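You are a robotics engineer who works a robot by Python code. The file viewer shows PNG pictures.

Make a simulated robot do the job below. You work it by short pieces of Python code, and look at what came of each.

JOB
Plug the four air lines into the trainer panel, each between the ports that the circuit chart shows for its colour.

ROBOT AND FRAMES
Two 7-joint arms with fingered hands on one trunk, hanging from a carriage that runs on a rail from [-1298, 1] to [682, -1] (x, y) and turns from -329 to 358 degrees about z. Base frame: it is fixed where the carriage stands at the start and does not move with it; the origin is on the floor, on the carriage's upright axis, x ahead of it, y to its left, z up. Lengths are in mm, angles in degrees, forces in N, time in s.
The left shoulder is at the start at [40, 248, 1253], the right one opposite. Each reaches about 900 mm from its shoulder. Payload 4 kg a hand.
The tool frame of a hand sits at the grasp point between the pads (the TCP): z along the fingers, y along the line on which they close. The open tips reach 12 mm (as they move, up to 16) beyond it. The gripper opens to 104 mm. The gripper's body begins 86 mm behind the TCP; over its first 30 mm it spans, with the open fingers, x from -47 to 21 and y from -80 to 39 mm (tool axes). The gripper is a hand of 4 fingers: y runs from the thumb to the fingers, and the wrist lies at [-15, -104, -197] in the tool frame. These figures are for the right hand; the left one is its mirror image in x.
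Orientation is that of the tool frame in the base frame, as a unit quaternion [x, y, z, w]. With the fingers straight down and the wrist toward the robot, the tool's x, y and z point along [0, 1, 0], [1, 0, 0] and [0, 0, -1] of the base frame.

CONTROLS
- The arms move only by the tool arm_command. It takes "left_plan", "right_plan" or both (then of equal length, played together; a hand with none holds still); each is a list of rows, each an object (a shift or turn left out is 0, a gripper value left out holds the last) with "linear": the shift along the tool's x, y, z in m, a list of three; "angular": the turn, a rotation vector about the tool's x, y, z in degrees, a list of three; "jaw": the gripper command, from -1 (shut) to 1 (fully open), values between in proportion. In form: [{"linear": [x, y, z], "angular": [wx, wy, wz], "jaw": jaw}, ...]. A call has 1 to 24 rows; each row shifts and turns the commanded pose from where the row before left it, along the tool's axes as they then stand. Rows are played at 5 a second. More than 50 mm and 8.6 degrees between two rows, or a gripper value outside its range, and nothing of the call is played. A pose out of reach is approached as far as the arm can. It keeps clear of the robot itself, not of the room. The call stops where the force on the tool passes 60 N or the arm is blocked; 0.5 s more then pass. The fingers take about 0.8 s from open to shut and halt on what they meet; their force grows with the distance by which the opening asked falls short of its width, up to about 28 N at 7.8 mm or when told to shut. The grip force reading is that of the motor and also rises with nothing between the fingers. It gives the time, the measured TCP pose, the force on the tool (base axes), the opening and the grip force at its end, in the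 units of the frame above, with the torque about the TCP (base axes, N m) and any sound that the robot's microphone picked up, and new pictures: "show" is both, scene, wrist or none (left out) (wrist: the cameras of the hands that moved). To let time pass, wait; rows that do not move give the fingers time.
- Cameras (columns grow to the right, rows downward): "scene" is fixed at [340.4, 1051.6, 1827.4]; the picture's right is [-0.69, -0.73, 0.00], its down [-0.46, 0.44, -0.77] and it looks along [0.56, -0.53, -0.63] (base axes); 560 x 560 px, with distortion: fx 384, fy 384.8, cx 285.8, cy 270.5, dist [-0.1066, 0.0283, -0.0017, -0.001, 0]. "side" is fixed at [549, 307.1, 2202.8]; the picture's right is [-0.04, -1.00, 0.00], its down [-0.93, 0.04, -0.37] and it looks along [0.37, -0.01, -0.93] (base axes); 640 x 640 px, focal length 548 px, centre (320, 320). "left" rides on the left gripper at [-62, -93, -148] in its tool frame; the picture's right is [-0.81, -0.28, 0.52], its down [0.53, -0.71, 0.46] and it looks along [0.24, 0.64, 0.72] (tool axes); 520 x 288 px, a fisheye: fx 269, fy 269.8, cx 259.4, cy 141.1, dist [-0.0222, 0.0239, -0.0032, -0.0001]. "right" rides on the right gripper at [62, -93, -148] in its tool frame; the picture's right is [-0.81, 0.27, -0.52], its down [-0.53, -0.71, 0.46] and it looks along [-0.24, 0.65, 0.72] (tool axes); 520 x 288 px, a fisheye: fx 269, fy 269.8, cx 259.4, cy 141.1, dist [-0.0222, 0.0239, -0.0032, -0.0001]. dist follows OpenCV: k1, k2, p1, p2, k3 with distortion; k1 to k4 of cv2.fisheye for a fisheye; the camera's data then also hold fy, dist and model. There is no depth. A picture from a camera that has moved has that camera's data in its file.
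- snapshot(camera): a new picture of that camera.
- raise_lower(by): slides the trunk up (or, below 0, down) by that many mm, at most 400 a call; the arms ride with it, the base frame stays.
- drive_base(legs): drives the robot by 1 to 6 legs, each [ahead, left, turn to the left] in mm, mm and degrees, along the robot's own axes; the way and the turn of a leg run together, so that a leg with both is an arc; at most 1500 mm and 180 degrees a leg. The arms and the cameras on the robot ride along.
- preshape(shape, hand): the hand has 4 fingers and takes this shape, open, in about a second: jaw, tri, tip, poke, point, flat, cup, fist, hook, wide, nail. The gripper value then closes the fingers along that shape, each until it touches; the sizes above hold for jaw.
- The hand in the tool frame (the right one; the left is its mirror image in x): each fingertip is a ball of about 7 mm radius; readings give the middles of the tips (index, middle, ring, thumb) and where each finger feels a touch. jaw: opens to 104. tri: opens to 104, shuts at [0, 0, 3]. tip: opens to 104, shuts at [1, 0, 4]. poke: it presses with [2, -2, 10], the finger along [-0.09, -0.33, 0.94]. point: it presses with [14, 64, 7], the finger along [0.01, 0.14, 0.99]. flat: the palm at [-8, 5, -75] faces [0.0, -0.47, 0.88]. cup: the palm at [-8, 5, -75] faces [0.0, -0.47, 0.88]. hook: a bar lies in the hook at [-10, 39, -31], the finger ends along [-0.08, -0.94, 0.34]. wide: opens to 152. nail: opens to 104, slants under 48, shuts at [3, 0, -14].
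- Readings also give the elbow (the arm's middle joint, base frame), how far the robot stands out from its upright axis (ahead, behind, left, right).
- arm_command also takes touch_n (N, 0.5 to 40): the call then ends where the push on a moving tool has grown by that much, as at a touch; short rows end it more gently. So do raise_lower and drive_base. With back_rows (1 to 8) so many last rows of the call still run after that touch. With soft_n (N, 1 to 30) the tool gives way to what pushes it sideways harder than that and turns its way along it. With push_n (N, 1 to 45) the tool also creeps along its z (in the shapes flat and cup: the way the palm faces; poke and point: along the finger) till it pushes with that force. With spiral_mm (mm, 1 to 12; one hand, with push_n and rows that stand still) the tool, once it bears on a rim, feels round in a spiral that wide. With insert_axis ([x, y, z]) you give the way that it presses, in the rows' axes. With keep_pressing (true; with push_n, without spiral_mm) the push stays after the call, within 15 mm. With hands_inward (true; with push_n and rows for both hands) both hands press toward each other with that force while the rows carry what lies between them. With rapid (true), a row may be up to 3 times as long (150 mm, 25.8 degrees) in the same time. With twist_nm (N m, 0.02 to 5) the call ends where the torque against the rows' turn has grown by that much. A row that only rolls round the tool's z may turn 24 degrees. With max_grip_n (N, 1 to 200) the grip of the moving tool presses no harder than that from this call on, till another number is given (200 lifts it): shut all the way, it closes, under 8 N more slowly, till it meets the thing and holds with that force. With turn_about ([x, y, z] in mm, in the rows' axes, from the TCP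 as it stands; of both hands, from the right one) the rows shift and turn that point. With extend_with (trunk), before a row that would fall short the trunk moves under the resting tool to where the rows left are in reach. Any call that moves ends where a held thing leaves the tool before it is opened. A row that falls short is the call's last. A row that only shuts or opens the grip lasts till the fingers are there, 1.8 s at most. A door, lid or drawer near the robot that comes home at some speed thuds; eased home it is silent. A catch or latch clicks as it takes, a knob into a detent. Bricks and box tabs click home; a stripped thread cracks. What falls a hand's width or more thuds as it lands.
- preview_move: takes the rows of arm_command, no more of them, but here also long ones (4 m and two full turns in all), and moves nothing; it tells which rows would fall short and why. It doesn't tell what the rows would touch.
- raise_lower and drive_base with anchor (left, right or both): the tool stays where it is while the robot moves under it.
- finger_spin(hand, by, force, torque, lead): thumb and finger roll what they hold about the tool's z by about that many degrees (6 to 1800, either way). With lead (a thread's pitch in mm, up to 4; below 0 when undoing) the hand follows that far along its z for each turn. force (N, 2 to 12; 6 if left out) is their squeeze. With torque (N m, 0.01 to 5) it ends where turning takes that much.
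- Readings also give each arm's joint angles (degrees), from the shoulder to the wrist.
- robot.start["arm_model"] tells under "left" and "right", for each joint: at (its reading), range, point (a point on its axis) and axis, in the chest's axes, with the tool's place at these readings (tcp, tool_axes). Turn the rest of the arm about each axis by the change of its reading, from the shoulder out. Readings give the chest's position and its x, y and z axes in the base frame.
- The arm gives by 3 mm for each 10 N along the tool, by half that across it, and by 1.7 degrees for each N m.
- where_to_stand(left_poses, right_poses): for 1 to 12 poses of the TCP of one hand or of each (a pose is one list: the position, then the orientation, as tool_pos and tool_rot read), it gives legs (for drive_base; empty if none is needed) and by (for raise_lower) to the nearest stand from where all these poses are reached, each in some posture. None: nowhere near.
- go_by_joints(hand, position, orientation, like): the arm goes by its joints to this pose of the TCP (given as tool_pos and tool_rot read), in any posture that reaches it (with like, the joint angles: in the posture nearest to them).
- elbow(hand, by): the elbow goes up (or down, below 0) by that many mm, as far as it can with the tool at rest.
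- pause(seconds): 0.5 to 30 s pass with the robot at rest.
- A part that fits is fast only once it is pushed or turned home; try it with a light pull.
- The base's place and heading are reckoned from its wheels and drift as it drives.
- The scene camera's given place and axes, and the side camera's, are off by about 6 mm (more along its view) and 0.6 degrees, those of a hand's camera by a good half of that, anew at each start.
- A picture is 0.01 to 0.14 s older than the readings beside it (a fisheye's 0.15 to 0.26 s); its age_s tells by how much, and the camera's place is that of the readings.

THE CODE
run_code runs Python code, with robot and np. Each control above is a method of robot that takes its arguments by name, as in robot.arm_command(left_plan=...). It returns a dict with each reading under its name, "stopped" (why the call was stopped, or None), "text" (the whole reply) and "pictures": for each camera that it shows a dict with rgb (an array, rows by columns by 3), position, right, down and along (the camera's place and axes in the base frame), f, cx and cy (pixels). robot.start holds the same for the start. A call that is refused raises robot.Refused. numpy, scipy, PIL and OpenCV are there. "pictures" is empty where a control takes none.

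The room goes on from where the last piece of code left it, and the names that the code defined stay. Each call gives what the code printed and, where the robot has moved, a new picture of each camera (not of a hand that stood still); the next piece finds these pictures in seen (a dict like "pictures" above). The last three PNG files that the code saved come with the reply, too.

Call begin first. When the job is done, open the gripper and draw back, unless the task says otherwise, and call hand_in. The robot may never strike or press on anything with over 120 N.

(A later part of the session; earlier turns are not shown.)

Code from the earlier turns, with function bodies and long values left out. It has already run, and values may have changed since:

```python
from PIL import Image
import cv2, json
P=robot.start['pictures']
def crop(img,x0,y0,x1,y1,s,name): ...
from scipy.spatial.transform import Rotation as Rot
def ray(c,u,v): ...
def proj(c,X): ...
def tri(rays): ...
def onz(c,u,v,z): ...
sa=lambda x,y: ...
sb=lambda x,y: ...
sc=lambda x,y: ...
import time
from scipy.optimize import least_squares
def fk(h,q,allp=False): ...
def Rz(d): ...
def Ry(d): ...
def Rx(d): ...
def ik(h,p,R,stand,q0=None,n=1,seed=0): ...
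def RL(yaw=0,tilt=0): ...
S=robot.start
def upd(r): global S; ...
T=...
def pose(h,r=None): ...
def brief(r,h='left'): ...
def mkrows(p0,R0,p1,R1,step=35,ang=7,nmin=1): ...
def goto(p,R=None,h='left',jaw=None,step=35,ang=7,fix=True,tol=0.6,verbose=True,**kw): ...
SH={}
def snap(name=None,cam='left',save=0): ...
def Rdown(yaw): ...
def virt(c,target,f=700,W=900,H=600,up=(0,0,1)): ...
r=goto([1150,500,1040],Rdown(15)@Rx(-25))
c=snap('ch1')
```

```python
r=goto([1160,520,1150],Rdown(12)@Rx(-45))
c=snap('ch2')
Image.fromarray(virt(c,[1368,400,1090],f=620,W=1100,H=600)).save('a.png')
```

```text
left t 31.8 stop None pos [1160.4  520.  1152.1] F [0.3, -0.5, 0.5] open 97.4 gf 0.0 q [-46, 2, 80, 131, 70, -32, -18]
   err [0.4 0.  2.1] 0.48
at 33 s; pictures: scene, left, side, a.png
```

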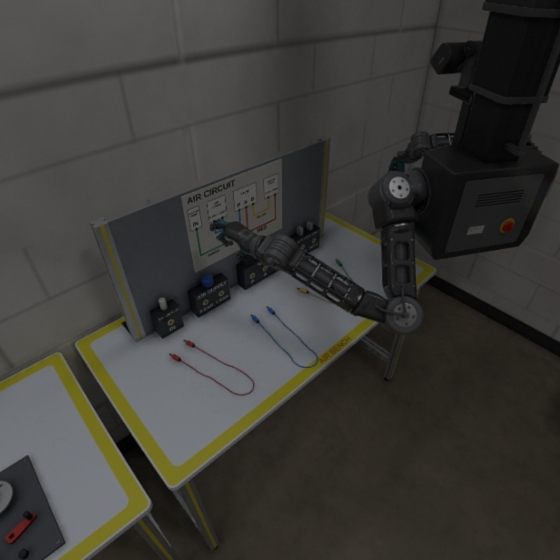

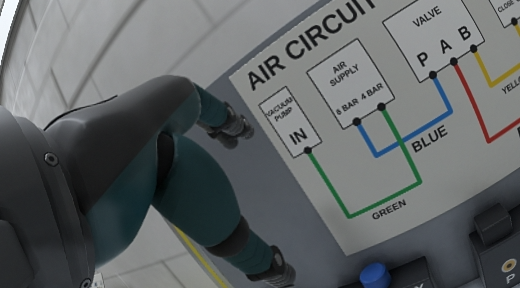

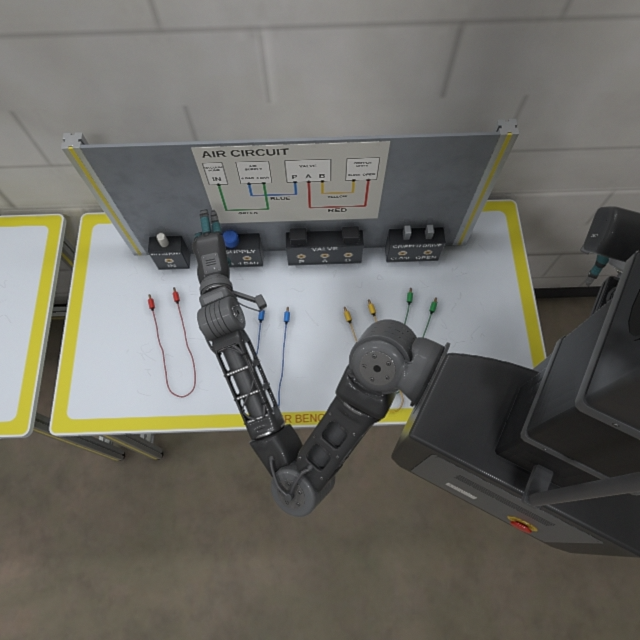

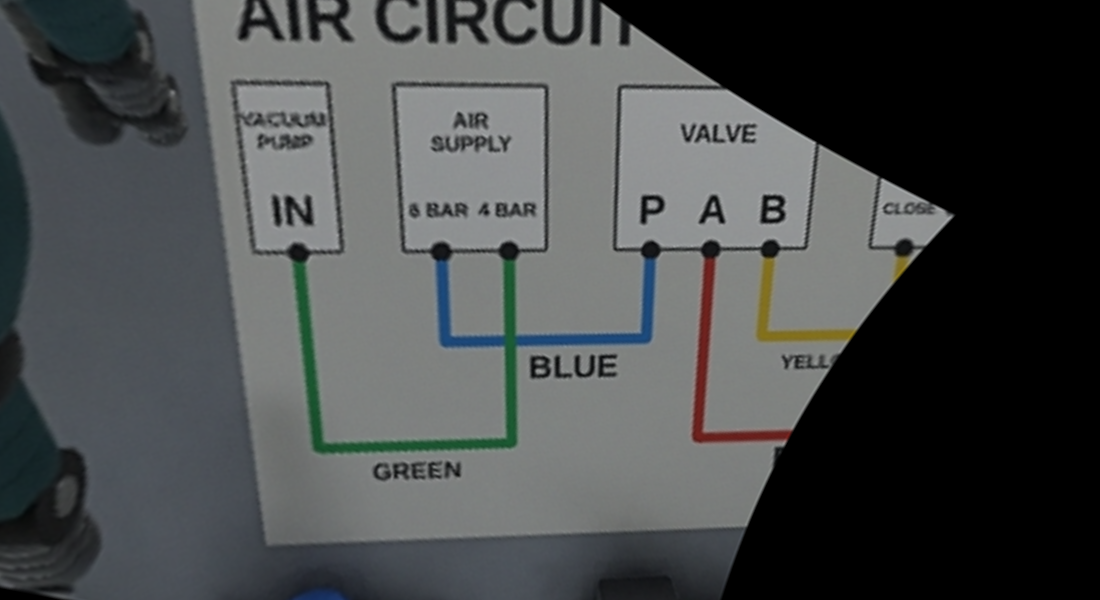

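```python
r=goto([1190,700,950],Rdown(10)@Rx(-10)); snap('v1',save=2)
r=goto([1190,690,880],Rdown(55)); snap('v2',save=2)
r=goto([1170,560,880],RL(0,25)); snap('v3',save=2)
for k in ['s0','ch1','ch2','v1','v2','v3']:
    c=SH[k]; p,R=c['tool']; print(k,R.T@(c['position']-p), np.round(R.T@c['along']*1000))
```

```text
left t 37.4 stop None pos [1189.9  700.4  950.4] F [1.1, 0.1, 0.3] open 97.4 gf 0.0 q [-47, 36, 71, 73, 81, -47, -36]
   err [-0.1  0.4  0.4] 0.29
left t 41.1 stop None pos [1190.1  689.5  879.8] F [-0.3, -0.7, 0.5] open 97.4 gf 0.0 q [-36, 35, 60, 77, 27, -56, 37]
   err [ 0.1 -0.5 -0.2] 0.16
left t 45.4 stop None pos [1169.6  559.8  880.7] F [-0.2, 1.2, 0.0] open 97.4 gf 0.1 q [-24, 6, 60, 107, -4, -64, 79]
   err [-0.4 -0.2  0.7] 0.23
s0 [ -60.1  -93.1 -148.3] [241. 645. 725.]
ch1 [ -62.4  -93.4 -148.4] [247. 644. 724.]
ch2 [ -60.6  -94.  -147.7] [242. 645. 725.]
v1 [ -60.3  -92.5 -147.7] [244. 643. 726.]
v2 [ -61.2  -92.4 -148.6] [244. 643. 726.]
v3 [ -62.4  -92.2 -148.1] [243. 645. 724.]
at 46 s; pictures: scene, left, side, v1.png, v2.png, v3.png
```

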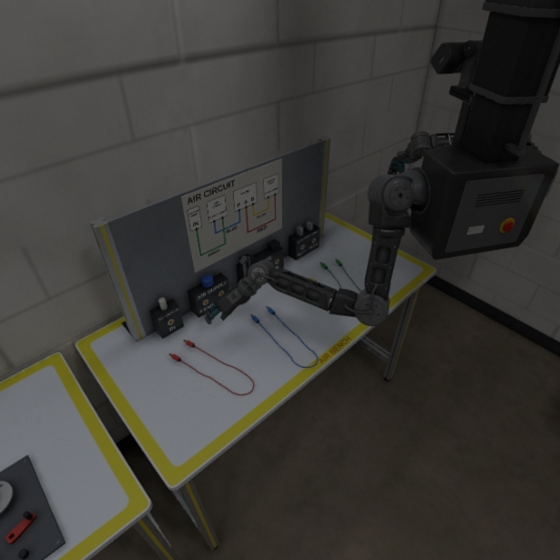

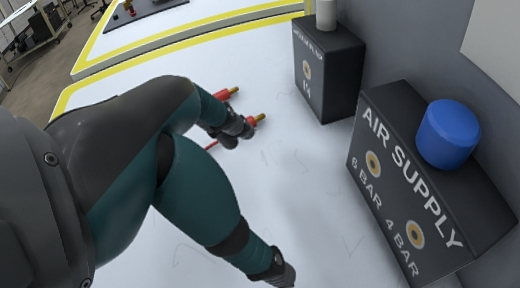

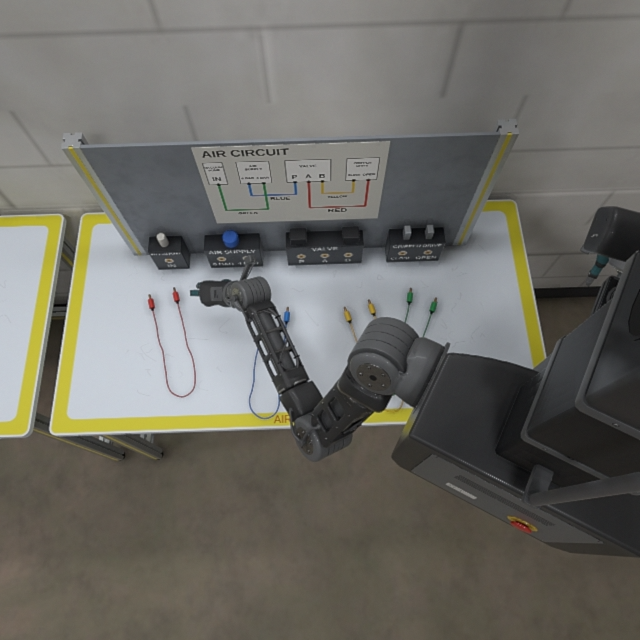

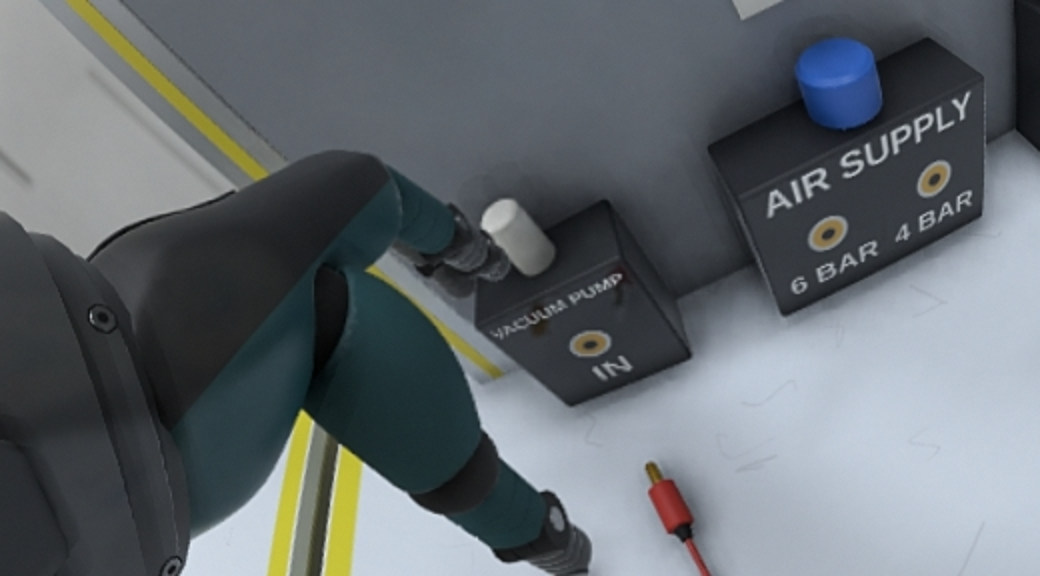

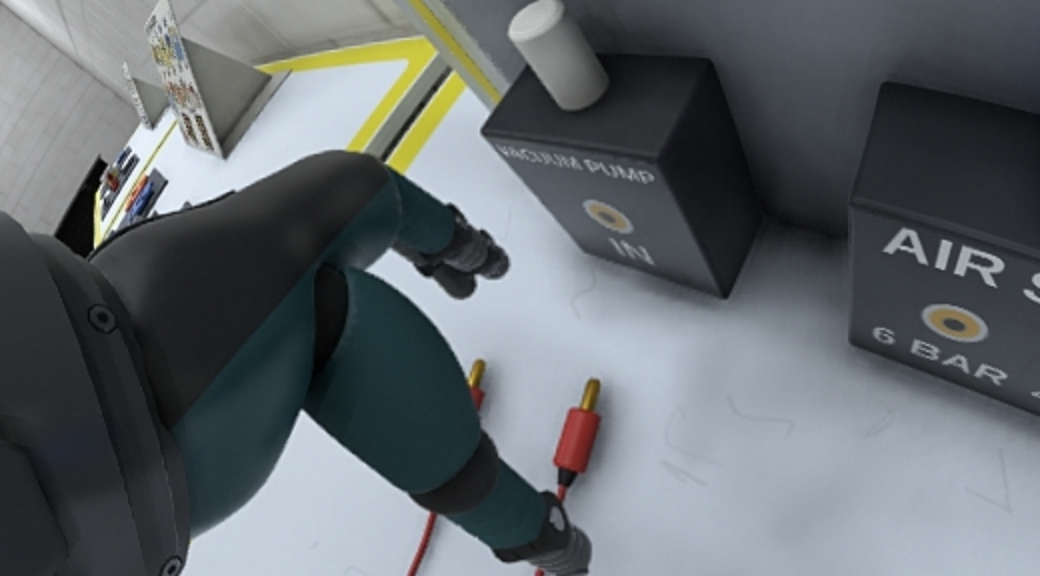

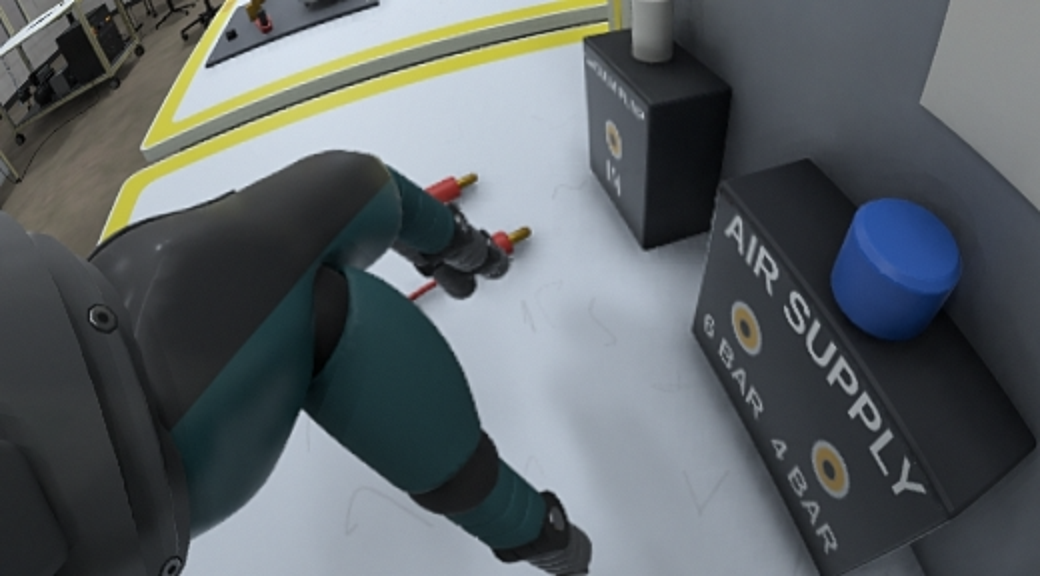

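```python
views=[('v4',[1200,600,870],Rdown(30)@Rx(-15)),('v5',[1190,420,880],RL(0,25)),('v6',[1190,400,870],Rdown(40)@Rx(-10)),('v7',[1180,290,880],RL(0,25)),
('v8',[1200,330,900],Rdown(5)@Rx(-10)),('v9',[1190,150,870],Rdown(35)@Rx(-5)),('v10',[1180,20,880],RL(-10,20)),('v11',[1200,110,900],Rdown(0)@Rx(-10))]
for k,p,R in views:
    r=goto(p,R,fix=False,verbose=False); brief(r)
    if r['stopped']: break
    snap(k)
ims=[SH[k]['rgb'] for k,_,_ in views if k in SH]
Image.fromarray(np.vstack([np.hstack(ims[i:i+2]) for i in range(0,len(ims)-1,2)])).save('a.png')
```

```text
left t 50.5 stop None pos [1200.1  599.1  870.1] F [0.9, -0.2, 0.3] open 97.4 gf 0.0 q [-52, 29, 49, 93, 21, -28, 43]
left t 53.7 stop None pos [1190.   420.1  880.8] F [0.1, 0.0, -0.2] open 97.4 gf 0.1 q [-30, 9, 37, 118, -15, -78, 103]
left t 56.6 stop None pos [1189.4  400.9  871.1] F [0.3, 0.4, -0.3] open 97.4 gf 0.0 q [-48, 28, 29, 119, -6, -64, 76]
left t 59.5 stop None pos [1180.8  291.3  878.9] F [-0.6, 0.1, 0.3] open 97.4 gf 0.1 q [-28, 12, 15, 123, -26, -92, 120]
left t 63.4 stop None pos [1200.7  328.   899.5] F [0.4, -0.2, 0.3] open 97.4 gf 0.0 q [-61, 40, 32, 124, 8, -41, 59]
left t 65.9 stop None pos [1190.   150.7  871. ] F [0.1, -0.1, 0.8] open 97.4 gf 0.2 q [-20, 19, -2, 121, -24, -88, 74]
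left t 68.6 stop None pos [1177.8   20.1  881.2] F [0.1, -0.2, 1.0] open 97.4 gf 0.2 q [-3, -1, -15, 107, -45, -107, 119]
left t 72.2 stop None pos [1201.1  109.7  898.3] F [-0.2, -0.2, -1.3] open 97.4 gf 0.0 q [-24, 45, -9, 128, -8, -69, 69]
at 73 s; pictures: scene, left, side, a.png
```

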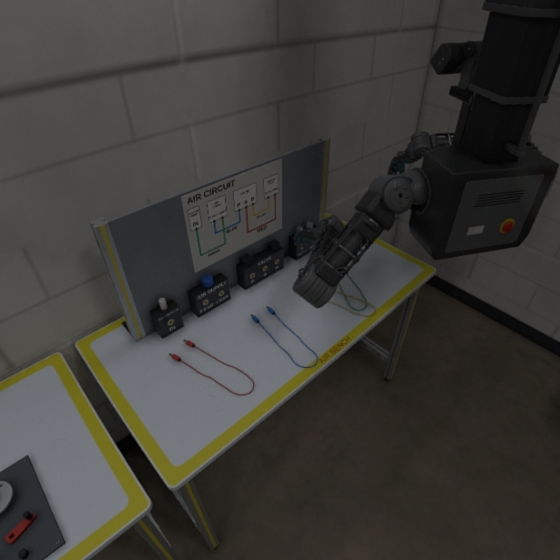

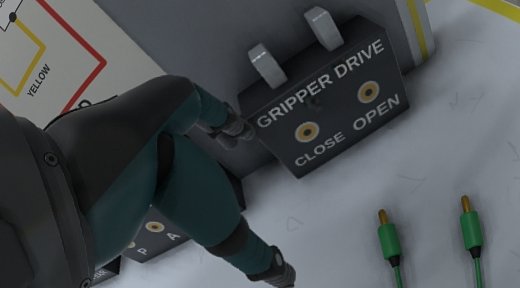

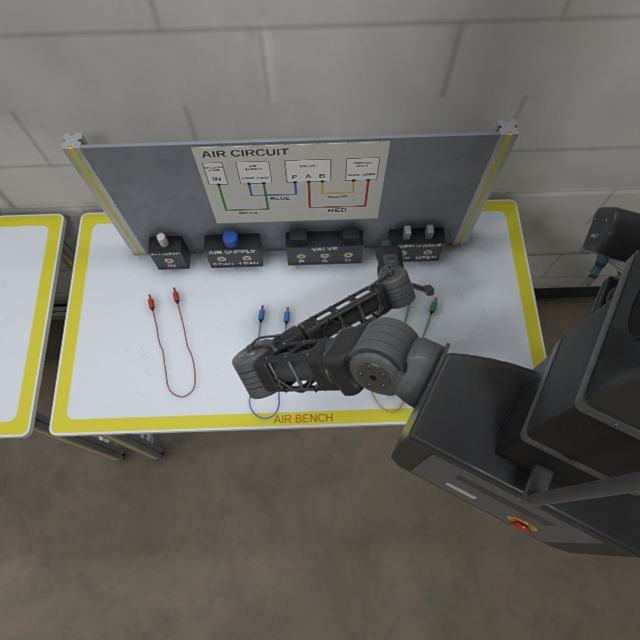

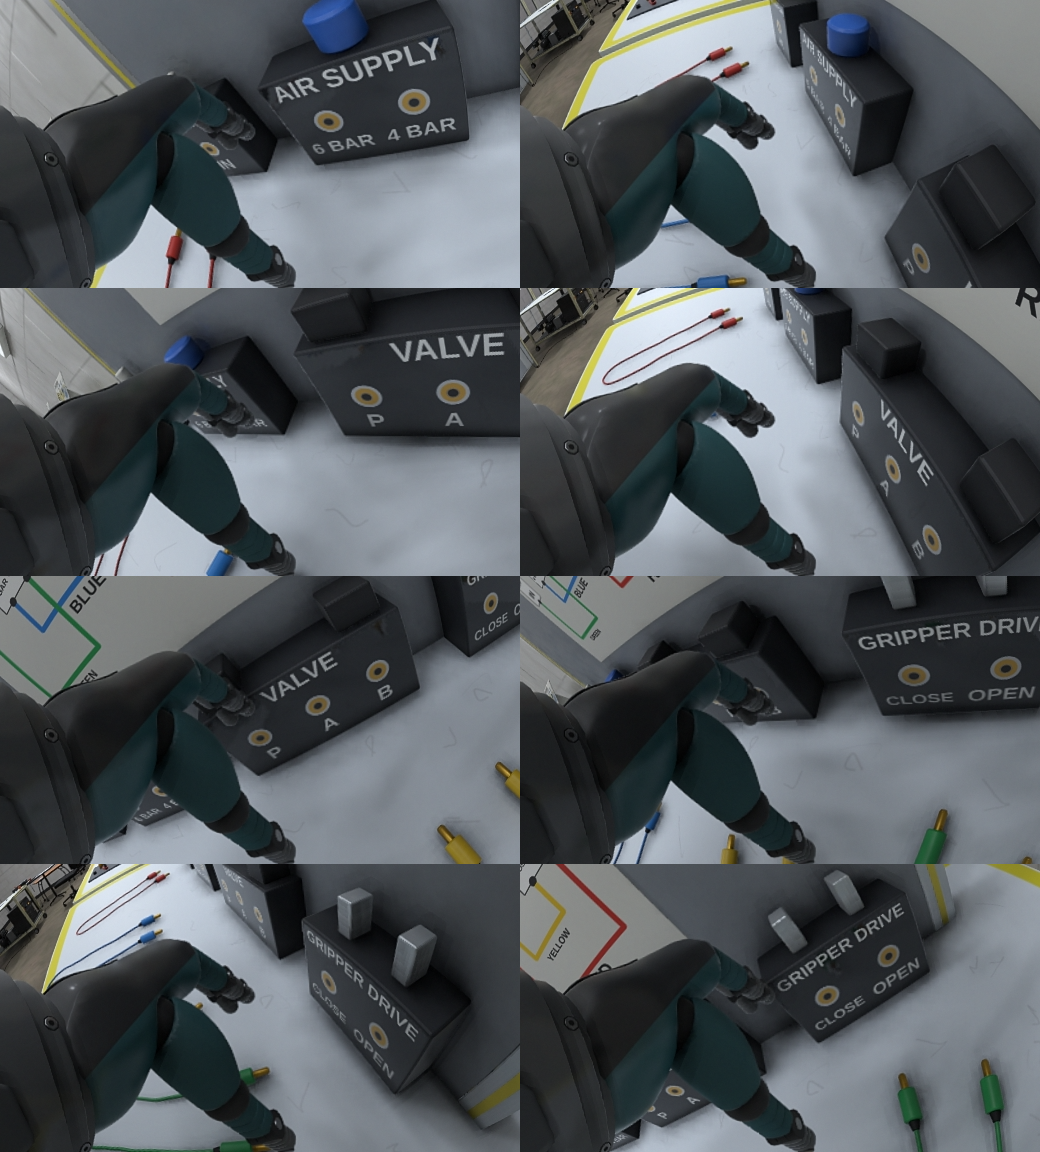

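```python
PORT={'IN':[1298,709,826],'6':[1297,560,826],'4':[1297,488,826],'P':[1295,334,826],'A':[1294,267,826],'B':[1294,200,826],'CL':[1293,47,826],'OP':[1293,-26,826]}
PORT={k:np.array(v,float) for k,v in PORT.items()}
def rectx(c,X,half=30,s=4):
    g=np.arange(-half*s,half*s+1)/s
    a,b=np.meshgrid(g,g)
    Q=np.stack([np.full_like(a,X[0]),X[1]-a,X[2]-b],-1)
    uv=proj(c,Q.reshape(-1,3)).reshape(a.shape+(2,)).astype(np.float32)
    return cv2.remap(c['rgb'],uv[...,0],uv[...,1],cv2.INTER_CUBIC),Q
def findring(c,X,half=30):
    uv=proj(c,X)
    if not(8<uv[0]<512 and 8<uv[1]<280): return None
    im,Q=rectx(c,X,half); f=im.astype(np.float32)
    br=np.clip((f[...,0]-f[...,2]),0,None)
    g=np.arange(-48,49)/4; rr=np.hypot(*np.meshgrid(g,g))
    tpl=cv2.GaussianBlur(((rr>4)&(rr<9)).astype(np.float32),(0,0),3)
    m=cv2.matchTemplate(br,tpl,cv2.TM_CCOEFF_NORMED)
    _,mx,_,(j,i)=cv2.minMaxLoc(m)
    if not(0<i<m.shape[0]-1 and 0<j<m.shape[1]-1): return None
    di=0.5*(m[i-1,j]-m[i+1,j])/(m[i-1,j]-2*m[i,j]+m[i+1,j]); dj=0.5*(m[i,j-1]-m[i,j+1])/(m[i,j-1]-2*m[i,j]+m[i,j+1])
    Y=Q[i+48,j+48]+np.array([0,-dj/4,-di/4])
    return proj(c,Y),mx,Y,im[i:i+97,j:j+97]
obs=[];tiles=[]
for k,c in SH.items():
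    for n,X in PORT.items():
        o=findring(c,X)
        if o is None: continue
        d=np.linalg.norm(X-c['position'])
        if o[1]>0.8 and d<430:
            obs.append((k,n,o[0])); tiles.append(o[3]); print(k,n,o[0],round(o[1],2),o[2],round(d))
while len(tiles)%10: tiles.append(tiles[0]*0)
Image.fromarray(np.vstack([np.hstack(tiles[i:i+10]) for i in range(0,len(tiles),10)])).save('a.png')
def corr(c,x):
    C=np.array([c['right'],c['down'],c['along']]).T
    u,_,vt=np.linalg.svd(C); C=u@vt
    C2=C@Rot.from_rotvec(np.radians(x[3:6])).as_matrix()
    d=dict(c); d['position']=np.array(c['position'])+C@x[:3]; d['right'],d['down'],d['along']=C2.T
    return d
names=list(PORT)
def res(x):
    r=[]
    for k,n,uv in obs:
        i=names.index(n); r.append(proj(corr(SH[k],x),x[6+3*i:9+3*i])-uv)
    return np.r_[np.concatenate(r),x[:3]/3*0.3,x[3:6]/0.4*0.3]
x0=np.r_[np.zeros(6),np.concatenate([PORT[n] for n in names])]
s=least_squares(res,x0,loss='soft_l1',f_scale=0.5)
np.set_printoptions(precision=2,suppress=True)
print(s.x[:6],np.sqrt(np.mean(s.fun[:-6]**2)))
for i,n in enumerate(names): print(n,s.x[6+3*i:9+3*i])
print(s.fun[:-6].reshape(-1,2).T)
print(np.sqrt(np.diag(np.linalg.inv(s.jac.T@s.jac)))[:12]*0.3)
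```

```text
s0 CL [340.1 165.5] 0.83 [1293.    59.5  818.2] 419
ch1 P [455.4 168.5] 0.9 [1295.   342.7  828.3] 416
v1 6 [413.6 116.4] 0.82 [1297.   562.1  824.7] 335
v1 4 [466.7  89.2] 0.84 [1297.   481.8  824.2] 355
v8 B [377.3  94.8] 0.85 [1294.   214.1  835.4] 294
v8 CL [490.6  26.9] 0.86 [1293.    46.1  835.5] 357
[ 0.86 -1.47  0.93  0.01  0.11 -0.21] 0.015929674171279027
IN [1242.87  772.95  853.29]
6 [1340.84  548.6   774.41]
4 [1240.62  518.36  894.96]
P [1368.9   324.49  748.62]
A [1294.  267.  826.]
B [1239.93  224.78  887.97]
CL [1275.02   65.27  855.01]
OP [1293.  -26.  826.]
[[ 0.04  0.   -0.    0.   -0.   -0.03]
 [-0.    0.   -0.    0.   -0.   -0.01]]
Traceback (most recent call last):
  File "code11", line 51, in <module>
    print(np.sqrt(np.diag(np.linalg.inv(s.jac.T@s.jac)))[:12]*0.3)
                          ~~~~~~~~~~~~~^^^^^^^^^^^^^^^
numpy.linalg.LinAlgError: Singular matrix
at 73 s; pictures: a.png
```

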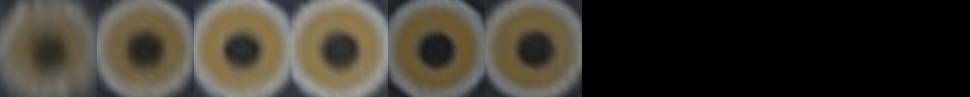

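```python
man={'IN':[('v1',295,172),('v2',303,108),('v3',307,70)],'6':[('v1',413.6,116.4),('v2',477,161),('v3',373,164),('v4',328,121)],'4':[('v1',466.7,89.2),('v3',415,234),('v4',414,102),('v5',320,116)],
'P':[('v5',401,258),('v6',366,108),('v7',338,125),('v8',260,162)],'A':[('v6',453,104),('v7',373,181),('v8',317,129)],'B':[('v7',412,251),('v8',377,95)],'CL':[('v9',394,99),('v10',329,117),('v11',307,132)],'OP':[('v9',485,92),('v10',378,171),('v11',368,92)]}
for n,l in man.items():
    X,e=tri([ray(SH[k],u,v) for k,u,v in l]); print(n,X,e); PORT[n]=X
def findring(c,X,half=26):
    uv=proj(c,X)
    if not(8<uv[0]<512 and 8<uv[1]<280): return None
    im,Q=rectx(c,X,half); f=im.astype(np.float32)
    br=np.clip((f[...,0]-f[...,2]),0,None)
    g=np.arange(-52,53)/4; rr=np.hypot(*np.meshgrid(g,g))
    tpl=cv2.GaussianBlur(((rr>4.2)&(rr<9.8)).astype(np.float32),(0,0),4)
    m=cv2.matchTemplate(br,tpl,cv2.TM_CCOEFF_NORMED)
    _,mx,_,(j,i)=cv2.minMaxLoc(m)
    if not(0<i<m.shape[0]-1 and 0<j<m.shape[1]-1): return None
    di=0.5*(m[i-1,j]-m[i+1,j])/(m[i-1,j]-2*m[i,j]+m[i+1,j]); dj=0.5*(m[i,j-1]-m[i,j+1])/(m[i,j-1]-2*m[i,j]+m[i,j+1])
    Y=Q[i+52,j+52]+np.array([0,-dj/4,-di/4])
    return proj(c,Y),mx,Y,im[i:i+105,j:j+105]
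obs=[];tiles=[]
for k,c in SH.items():
    for n,X in PORT.items():
        o=findring(c,X)
        if o is None: continue
        d=np.linalg.norm(X-c['position'])
        if o[1]>0.75 and d<450:
            obs.append((k,n,o[0])); tiles.append(o[3]); print(k,n,o[0],round(o[1],2),o[2],round(d))
while len(tiles)%10: tiles.append(tiles[0]*0)
Image.fromarray(np.vstack([np.hstack(tiles[i:i+10]) for i in range(0,len(tiles),10)])).save('a.png')
x0=np.r_[np.zeros(6),np.concatenate([PORT[n] for n in names])]
s=least_squares(res,x0,loss='soft_l1',f_scale=0.5)
print(s.x[:6],np.sqrt(np.mean(s.fun[:-6]**2)))
for i,n in enumerate(names): print(n,s.x[6+3*i:9+3*i])
print(s.fun[:-6].reshape(-1,2).T)
print(np.sqrt(np.diag(np.linalg.pinv(s.jac.T@s.jac)))[:12]*0.3)
```

```text
IN [1271.47  715.07  852.53] [2.1, 1.1, 1.8]
6 [1270.18  567.32  854.99] [2.2, 1.0, 3.0, 1.9]
4 [1270.71  496.62  852.95] [2.2, 2.3, 2.2, 2.3]
P [1266.35  344.47  859.38] [1.5, 1.7, 3.2, 2.7]
A [1270.39  281.82  855.17] [0.2, 3.5, 3.4]
B [1270.26  216.66  855.26] [3.2, 3.2]
CL [1270.21   67.68  856.3 ] [0.7, 1.7, 1.9]
OP [1269.42   -2.36  856.32] [0.4, 2.5, 2.3]
s0 CL [340.23 165.53] 0.84 [1270.21   70.1   865.13] 378
s0 OP [364.29 124.99] 0.82 [1269.42    2.44  866.57] 398
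ch1 6 [310.55 223.86] 0.92 [1270.18  569.01  857.26] 407
ch1 4 [354.37 209.48] 0.94 [1270.71  498.86  856.37] 386
ch1 P [455.4  168.56] 0.94 [1266.35  349.03  860.3 ] 371
ch1 A [496.65 148.33] 0.95 [1270.39  282.77  855.45] 392
v1 IN [294.65 171.76] 0.95 [1271.47  714.58  856.43] 308
v1 6 [413.68 116.49] 0.96 [1270.18  569.4   856.94] 295
v1 4 [466.7   89.22] 0.96 [1270.71  498.98  855.85] 317
v2 IN [303.53 108.08] 0.88 [1271.47  716.45  850.97] 238
v2 6 [476.74 161.65] 0.95 [1270.18  566.36  852.69] 193
v3 IN [306.21  69.39] 0.8 [1271.47  718.34  849.15] 330
v3 6 [372.33 163.68] 0.95 [1270.18  567.19  850.36] 237
v3 4 [414.24 234.35] 0.96 [1270.71  495.33  848.83] 219
v4 IN [209.29 148.53] 0.89 [1271.47  714.94  856.49] 309
v4 6 [328.17 121.23] 0.95 [1270.18  568.3   856.45] 218
v4 4 [413.62 101.88] 0.95 [1270.71  497.98  855.51] 204
v5 6 [293.2   75.35] 0.77 [1270.18  571.88  849.32] 315
v5 4 [319.38 115.21] 0.87 [1270.71  501.02  847.43] 267
v5 P [400.19 258.01] 0.92 [1266.35  343.87  855.59] 201
v6 P [366.21 108.46] 0.92 [1266.35  345.95  859.79] 200
v6 A [452.67 104.29] 0.95 [1270.39  282.24  854.78] 195
v7 P [337.55 125.17] 0.88 [1266.35  341.95  857.38] 249
v7 A [372.12 180.87] 0.95 [1270.39  281.5   849.27] 223
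v7 B [410.95 251.35] 0.95 [1270.26  214.66  849.37] 207
v8 P [259.8  161.57] 0.93 [1266.35  346.31  861.92] 259
v8 A [317.45 129.28] 0.95 [1270.39  283.82  857.9 ] 252
v8 B [377.28  94.88] 0.95 [1270.26  219.31  857.72] 254
v8 CL [490.63  26.94] 0.95 [1270.21   69.85  857.11] 315
v9 CL [393.53  99.49] 0.95 [1270.21   67.45  856.15] 204
v9 OP [485.46  92.16] 0.95 [1269.42   -2.9   856.63] 207
v10 B [257.74  50.35] 0.76 [1270.26  223.06  851.39] 357
v10 CL [328.03 117.98] 0.93 [1270.21   70.06  850.36] 252
v10 OP [377.91 171.31] 0.95 [1269.42   -2.51  851.42] 221
v11 A [154.52 226.62] 0.92 [1270.39  283.02  859.24] 346
v11 CL [306.91 131.82] 0.96 [1270.21   68.98  858.37] 255
v11 OP [368.25  91.76] 0.96 [1269.42   -0.78  858.77] 259
[ 3.95 -1.71  0.98 -0.07  0.12 -0.18] 0.24559072284064237
IN [1272.24  709.69  855.33]
6 [1272.19  564.84  855.19]
4 [1272.3   494.83  854.94]
P [1271.65  344.23  855.62]
A [1271.75  279.49  855.62]
B [1272.17  214.82  855.33]
CL [1271.93   64.78  855.65]
OP [1271.04   -5.15  856.8 ]
[[-0.3   0.15 -0.12 -0.27 -0.07 -0.3   0.14  0.17  0.05 -0.11 -0.12  0.07
   0.1   0.11 -0.25 -0.06  0.02  0.01  0.21  0.49  0.24  0.17 -0.46 -0.41
  -0.14  0.04  0.22  0.19  0.43 -0.68 -0.25  0.09  0.46  0.03  0.18 -0.03
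  -0.19]
 [ 0.18 -0.03  0.17  0.31  0.13  0.17 -0.27 -0.37 -0.29 -0.26 -0.15  0.34
   0.32  0.14  0.46  0.29  0.32 -0.23 -0.26 -0.07  0.18 -0.14 -0.24 -0.21
  -0.19  0.01 -0.09 -0.15 -0.33  0.3   0.11  0.08  0.31  0.24 -0.12 -0.19
  -0.39]]
[0.39 0.3  0.49 0.07 0.06 0.05 0.39 0.5  0.77 0.27 0.22 0.6 ]
at 73 s; pictures: a.png
```

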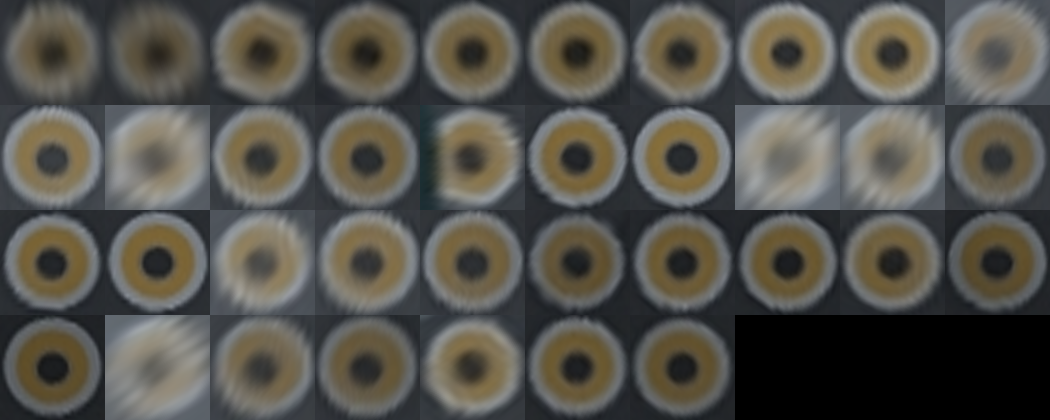

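```python
CX=s.x[:6].copy()
for i,n in enumerate(names): PORT[n]=s.x[6+3*i:9+3*i].copy()
def camR(c):
    C=np.array([c['right'],c['down'],c['along']]).T; u,_,vt=np.linalg.svd(C); return u@vt
offs=[];rots=[]
for k,c in SH.items():
    p,R=c['tool']; offs.append(R.T@(c['position']-p)); rots.append(R.T@camR(c))
MO=np.mean(offs,0); MR=Rot.from_matrix(np.array(rots)).mean().as_matrix(); print(MO,np.std(offs,0)); print(MR)
def toolof(c):
    R=camR(c)@MR.T; return np.array(c['position'])-R@MO,R
def C(k): return corr(SH[k],CX)
def rectz(c,x0,x1,y0,y1,z,s=4):
    a,b=np.meshgrid(np.arange(y1,y0,-1/s),np.arange(x1,x0,-1/s))
    Q=np.stack([b,a,np.full_like(a,z)],-1)
    uv=proj(c,Q.reshape(-1,3)).reshape(a.shape+(2,)).astype(np.float32)
    return cv2.remap(c['rgb'],uv[...,0],uv[...,1],cv2.INTER_CUBIC)
# pin tips / body ends of r2, g1
print(tri([ray(C('v1'),*(np.array([650,463])/2-.25)),ray(C('v2'),*(np.array([594,379])/2-.25)),ray(C('v3'),*(np.array([530,230])/2-.25))]))
print(tri([ray(C('v1'),*(np.array([688,539])/2-.25)),ray(C('v2'),*(np.array([564,485])/2-.25))]))
print(tri([ray(C('v11'),381,209),ray(C('v10'),270,207),ray(C('v9'),425,234)]))
r=goto([1000,170,900],Rdown(10)); snap('w1',save=2)
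r=goto([1060,240,900],Rdown(20)); snap('w2',save=2)
```

```text
[ -61.05  -92.75 -147.88] [0.95 0.76 0.73]
[[-0.81  0.53  0.24]
 [-0.28 -0.71  0.64]
 [ 0.52  0.46  0.72]]
(array([1212.78,  703.93,  808.31]), [0.5, 0.5, 0.5])
(array([1163.11,  690.7 ,  806.28]), [0.0, 0.0])
(array([1188.15,   41.29,  807.24]), [0.5, 0.2, 0.4])
left t 76.4 stop None pos [1059.3  151.7  897.9] F [-0.6, 0.2, -0.4] open 97.4 gf 0.0 q [-50, 42, -5, 144, -18, -75, 80]
   | left hand out of reach, approached as far as the arm can: row 5 (row 5: joint 4 at its end (1 is at the shoulder); short by 28.0 mm and 2.0 degrees)
   err [ 59.3 -18.3  -2.1] 4.03
left t 78.2 stop None pos [1059.6  162.8  896.1] F [0.1, -0.2, 0.6] open 97.4 gf 0.0 q [-52, 42, -3, 144, -17, -74, 80]
   | left hand out of reach, approached as far as the arm can: row 1 (row 1: joint 4 at its end (1 is at the shoulder); short by 20.0 mm and 3.0 degrees)
   err [ -0.4 -77.2  -3.9] 11.85
at 79 s; pictures: scene, left, side, w1.png, w2.png
```

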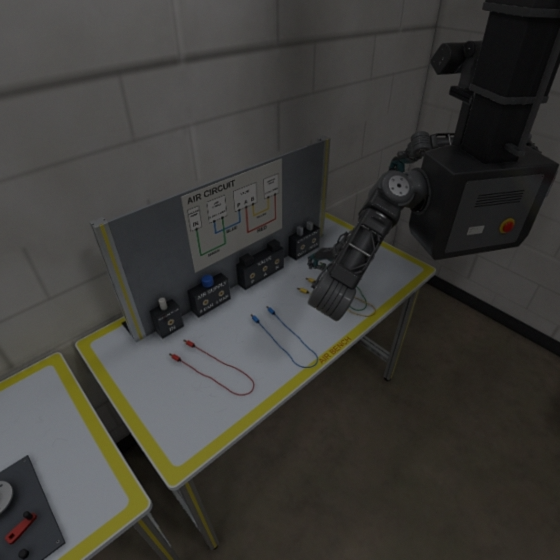

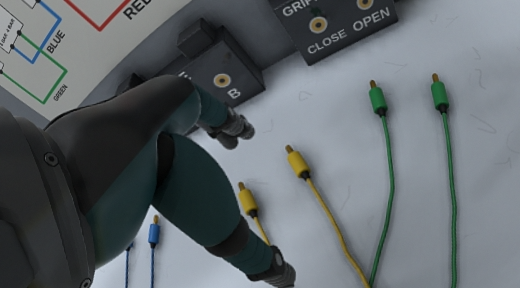

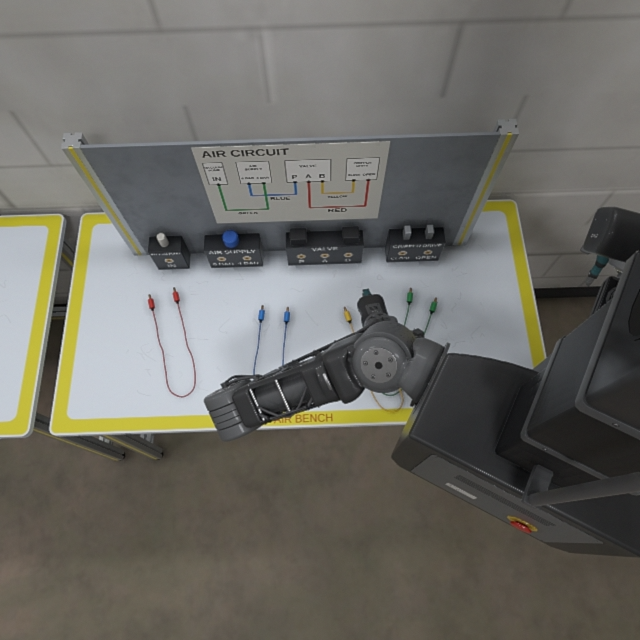

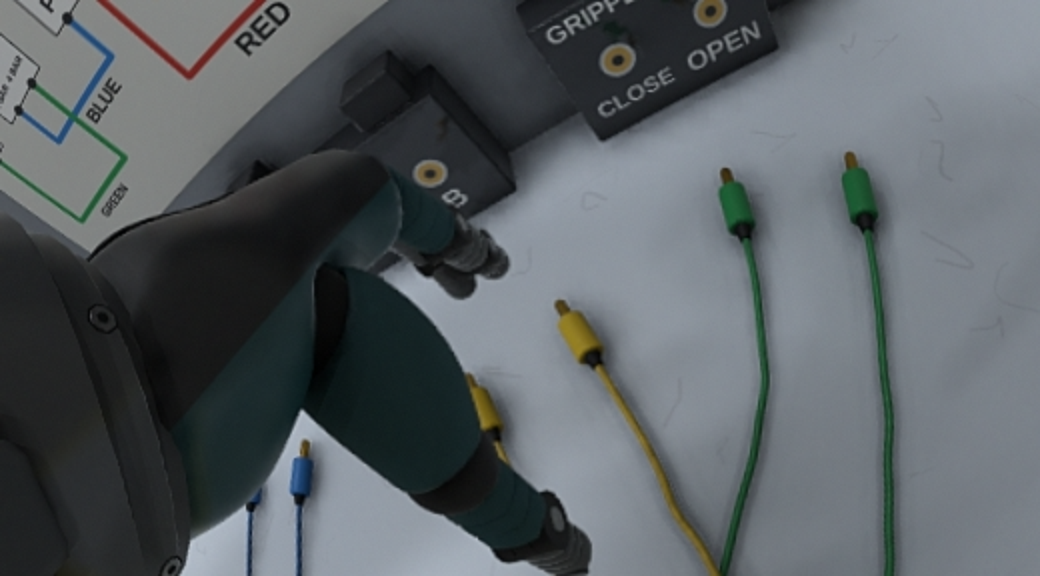

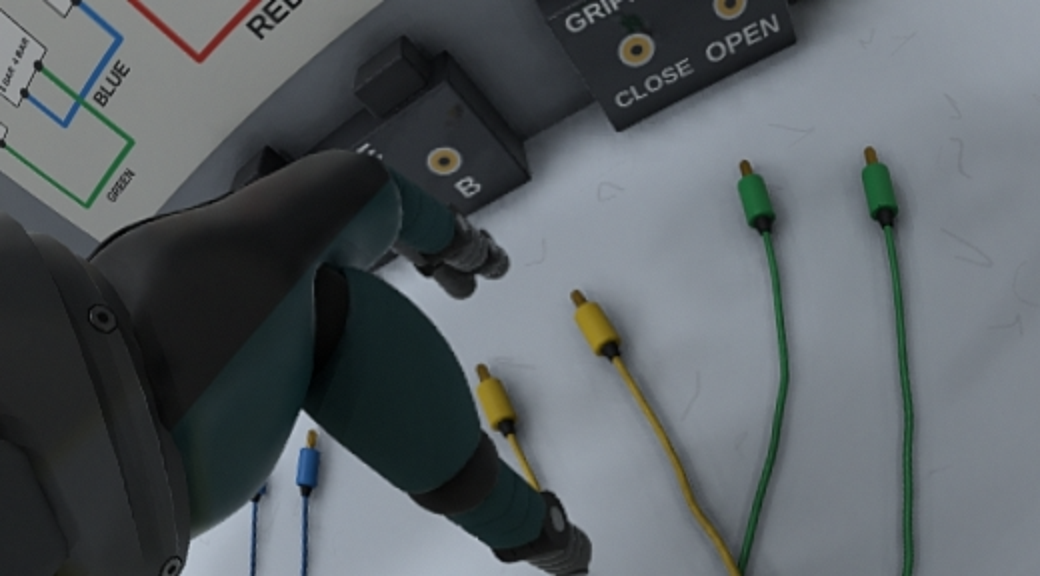

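```python
from PIL import ImageDraw
def gridimg(im,x0,x1,y0,y1,s,st=20):
    I=Image.fromarray(im); d=ImageDraw.Draw(I,'RGBA')
    for x in range(int(np.ceil(x0/st))*st,int(x1),st):
        d.line([(0,(x1-x)*s),(I.width,(x1-x)*s)],fill=(0,0,0,40)); d.text((2,(x1-x)*s),str(x),fill=(255,0,255,255))
    for y in range(int(np.ceil(y0/st))*st,int(y1),st):
        d.line([((y1-y)*s,0),((y1-y)*s,I.height)],fill=(0,0,0,40)); d.text(((y1-y)*s+2,2),str(y),fill=(255,0,255,255))
    return I
r=goto([1130,120,920],Rdown(45))
r=goto([1040,40,900],Rdown(60)); snap('w3')
gridimg(rectz(C('w3'),850,1220,-100,260,804,2.5),850,1220,-100,260,2.5,40).save('a.png')
gridimg(rectz(C('v11'),1110,1200,-50,70,807.5,8),1110,1200,-50,70,8,10).save('b.png')
```

```text
left t 84.1 stop None pos [1129.4  121.   919.9] F [-0.5, -0.5, 0.0] open 97.4 gf 0.1 q [-17, 22, -10, 132, -21, -110, 85]
   err [-0.6  1.  -0.1] 0.32
left t 86.7 stop None pos [1041.2   38.9  899. ] F [-0.3, -0.2, -0.3] open 97.4 gf 0.0 q [-18, -2, -23, 125, -49, -116, 92]
   err [ 1.2 -1.1 -1. ] 0.38
at 88 s; pictures: scene, left, side, a.png, b.png
```

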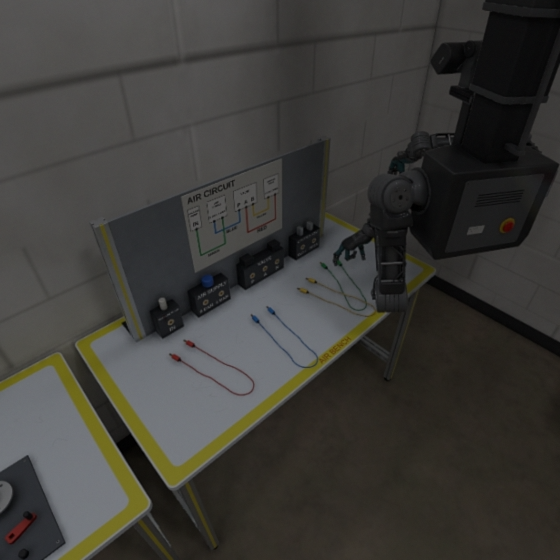

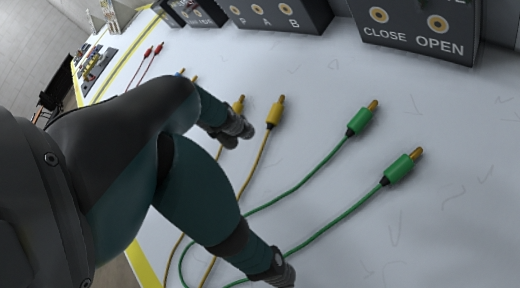

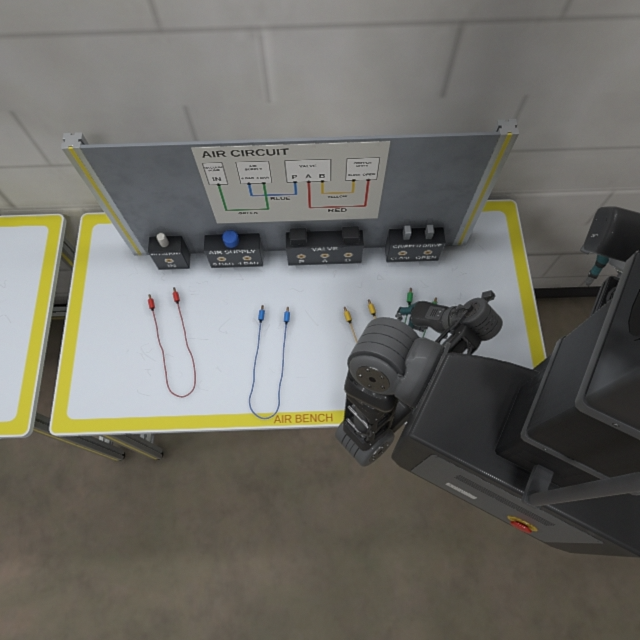

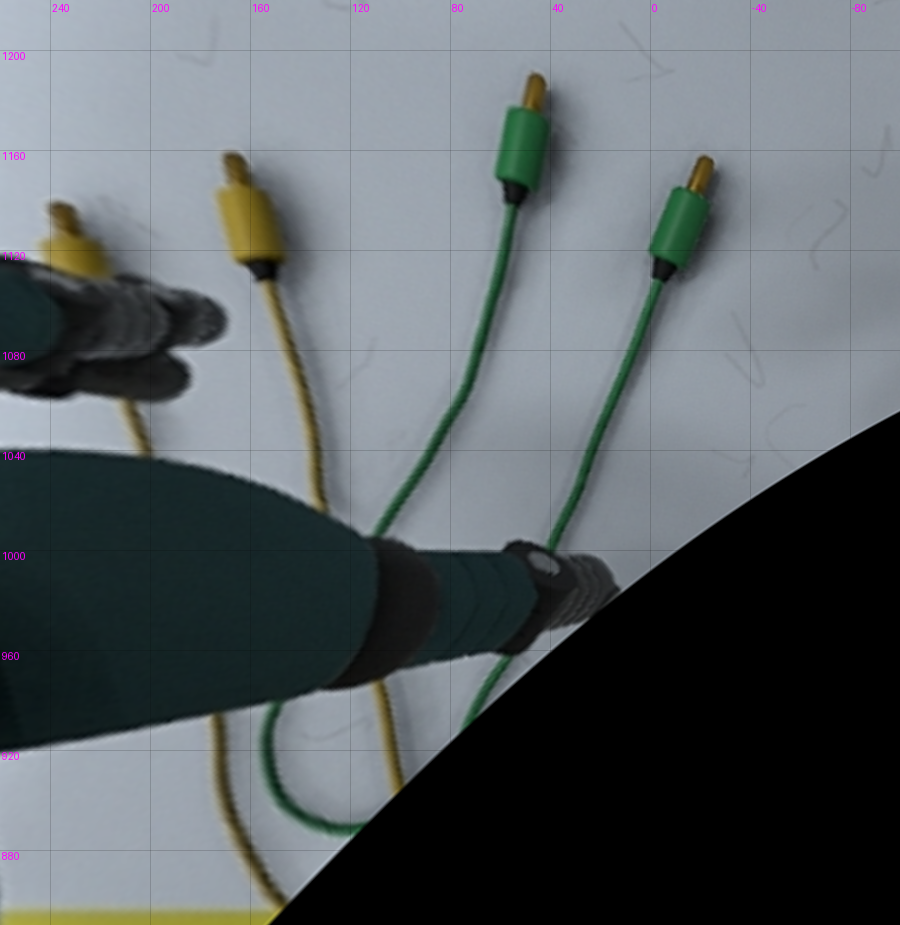

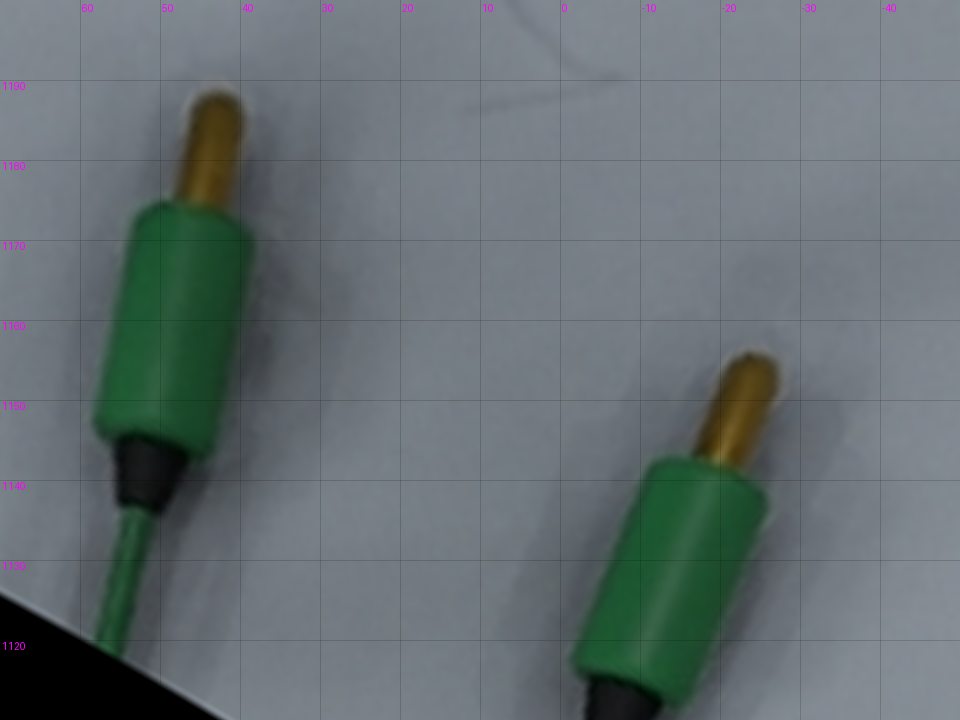

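```python
h2=lambda x,y:(x/2-.25,y/2-.25)
print('supply top front left',tri([ray(C('v1'),*h2(741,198)),ray(C('v2'),*h2(850,203)),ray(C('v3'),*h2(722,184))]))
print('supply top back left',tri([ray(C('v1'),*h2(709,149)),ray(C('v2'),*h2(884,84)),ray(C('v3'),*h2(807,160))]))
print('supply bottom front left',tri([ray(C('v1'),*h2(783,316)),ray(C('v2'),*h2(849,341)),ray(C('v3'),*h2(694,332))]))
print('knob top',tri([ray(C('v1'),*h2(836,63)),ray(C('v3'),*h2(906,242)),ray(C('v5'),328,23)]))
print('chart corner',tri([ray(C('v1'),*h2(741,20)),ray(C('v3'),*h2(920,104)),ray(C('ch1'),280,153),ray(C('ch2'),346,255)]))
r=goto([1130,200,920],RL(-15,8),fix=False)
r=goto([1085,425,880],RL(-5,8))
r=upd(robot.arm_command(left_plan=[{'jaw':-0.67},{},{},{},{}])); print(r['left_opening'],r['left_fingertips'])
snap('f15',save=2)
r=upd(robot.arm_command(left_plan=[{'jaw':-0.3},{},{},{},{}])); print(r['left_opening'],r['left_fingertips'])
snap('b0')
gridimg(rectz(C('b0'),1070,1170,360,500,807.5,7),1070,1170,360,500,7,10).save('b.png')
```

```text
supply top front left (array([1273.12,  602.67,  904.02]), [0.6, 0.9, 0.5])
supply top back left (array([1320.47,  603.58,  902.66]), [0.9, 0.4, 0.6])
supply bottom front left (array([1275.59,  603.96,  798.5 ]), [0.2, 0.4, 0.2])
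knob top (array([1296.33,  529.89,  932.09]), [0.7, 0.6, 0.5])
chart corner (array([1323.62,  560.14,  959.2 ]), [0.4, 0.5, 1.1, 1.3])
left t 91.3 stop None pos [1128.5  200.2  920.8] F [-0.2, -0.5, -0.8] open 97.4 gf 0.1 q [-22, 4, 7, 133, -33, -108, 92]
   err [-1.5  0.2  0.8] 0.44
left t 94.6 stop None pos [1082.5  425.4  881.2] F [0.4, 0.7, 0.0] open 97.4 gf 0.0 q [-47, 12, 36, 128, -4, -88, 100]
   err [-2.5  0.4  1.2] 0.49
15.0 [[-8.7, 14.8, 3.2], [8.7, 14.7, 3.5], [24.5, -6.6, -55.2], [0.0, -16.9, 2.6]]
34.4 [[-8.9, 25.5, 4.1], [9.3, 24.6, 4.0], [24.5, -6.6, -55.2], [0.2, -26.8, 3.0]]
at 99 s; pictures: scene, left, side, f15.png, b.png
```

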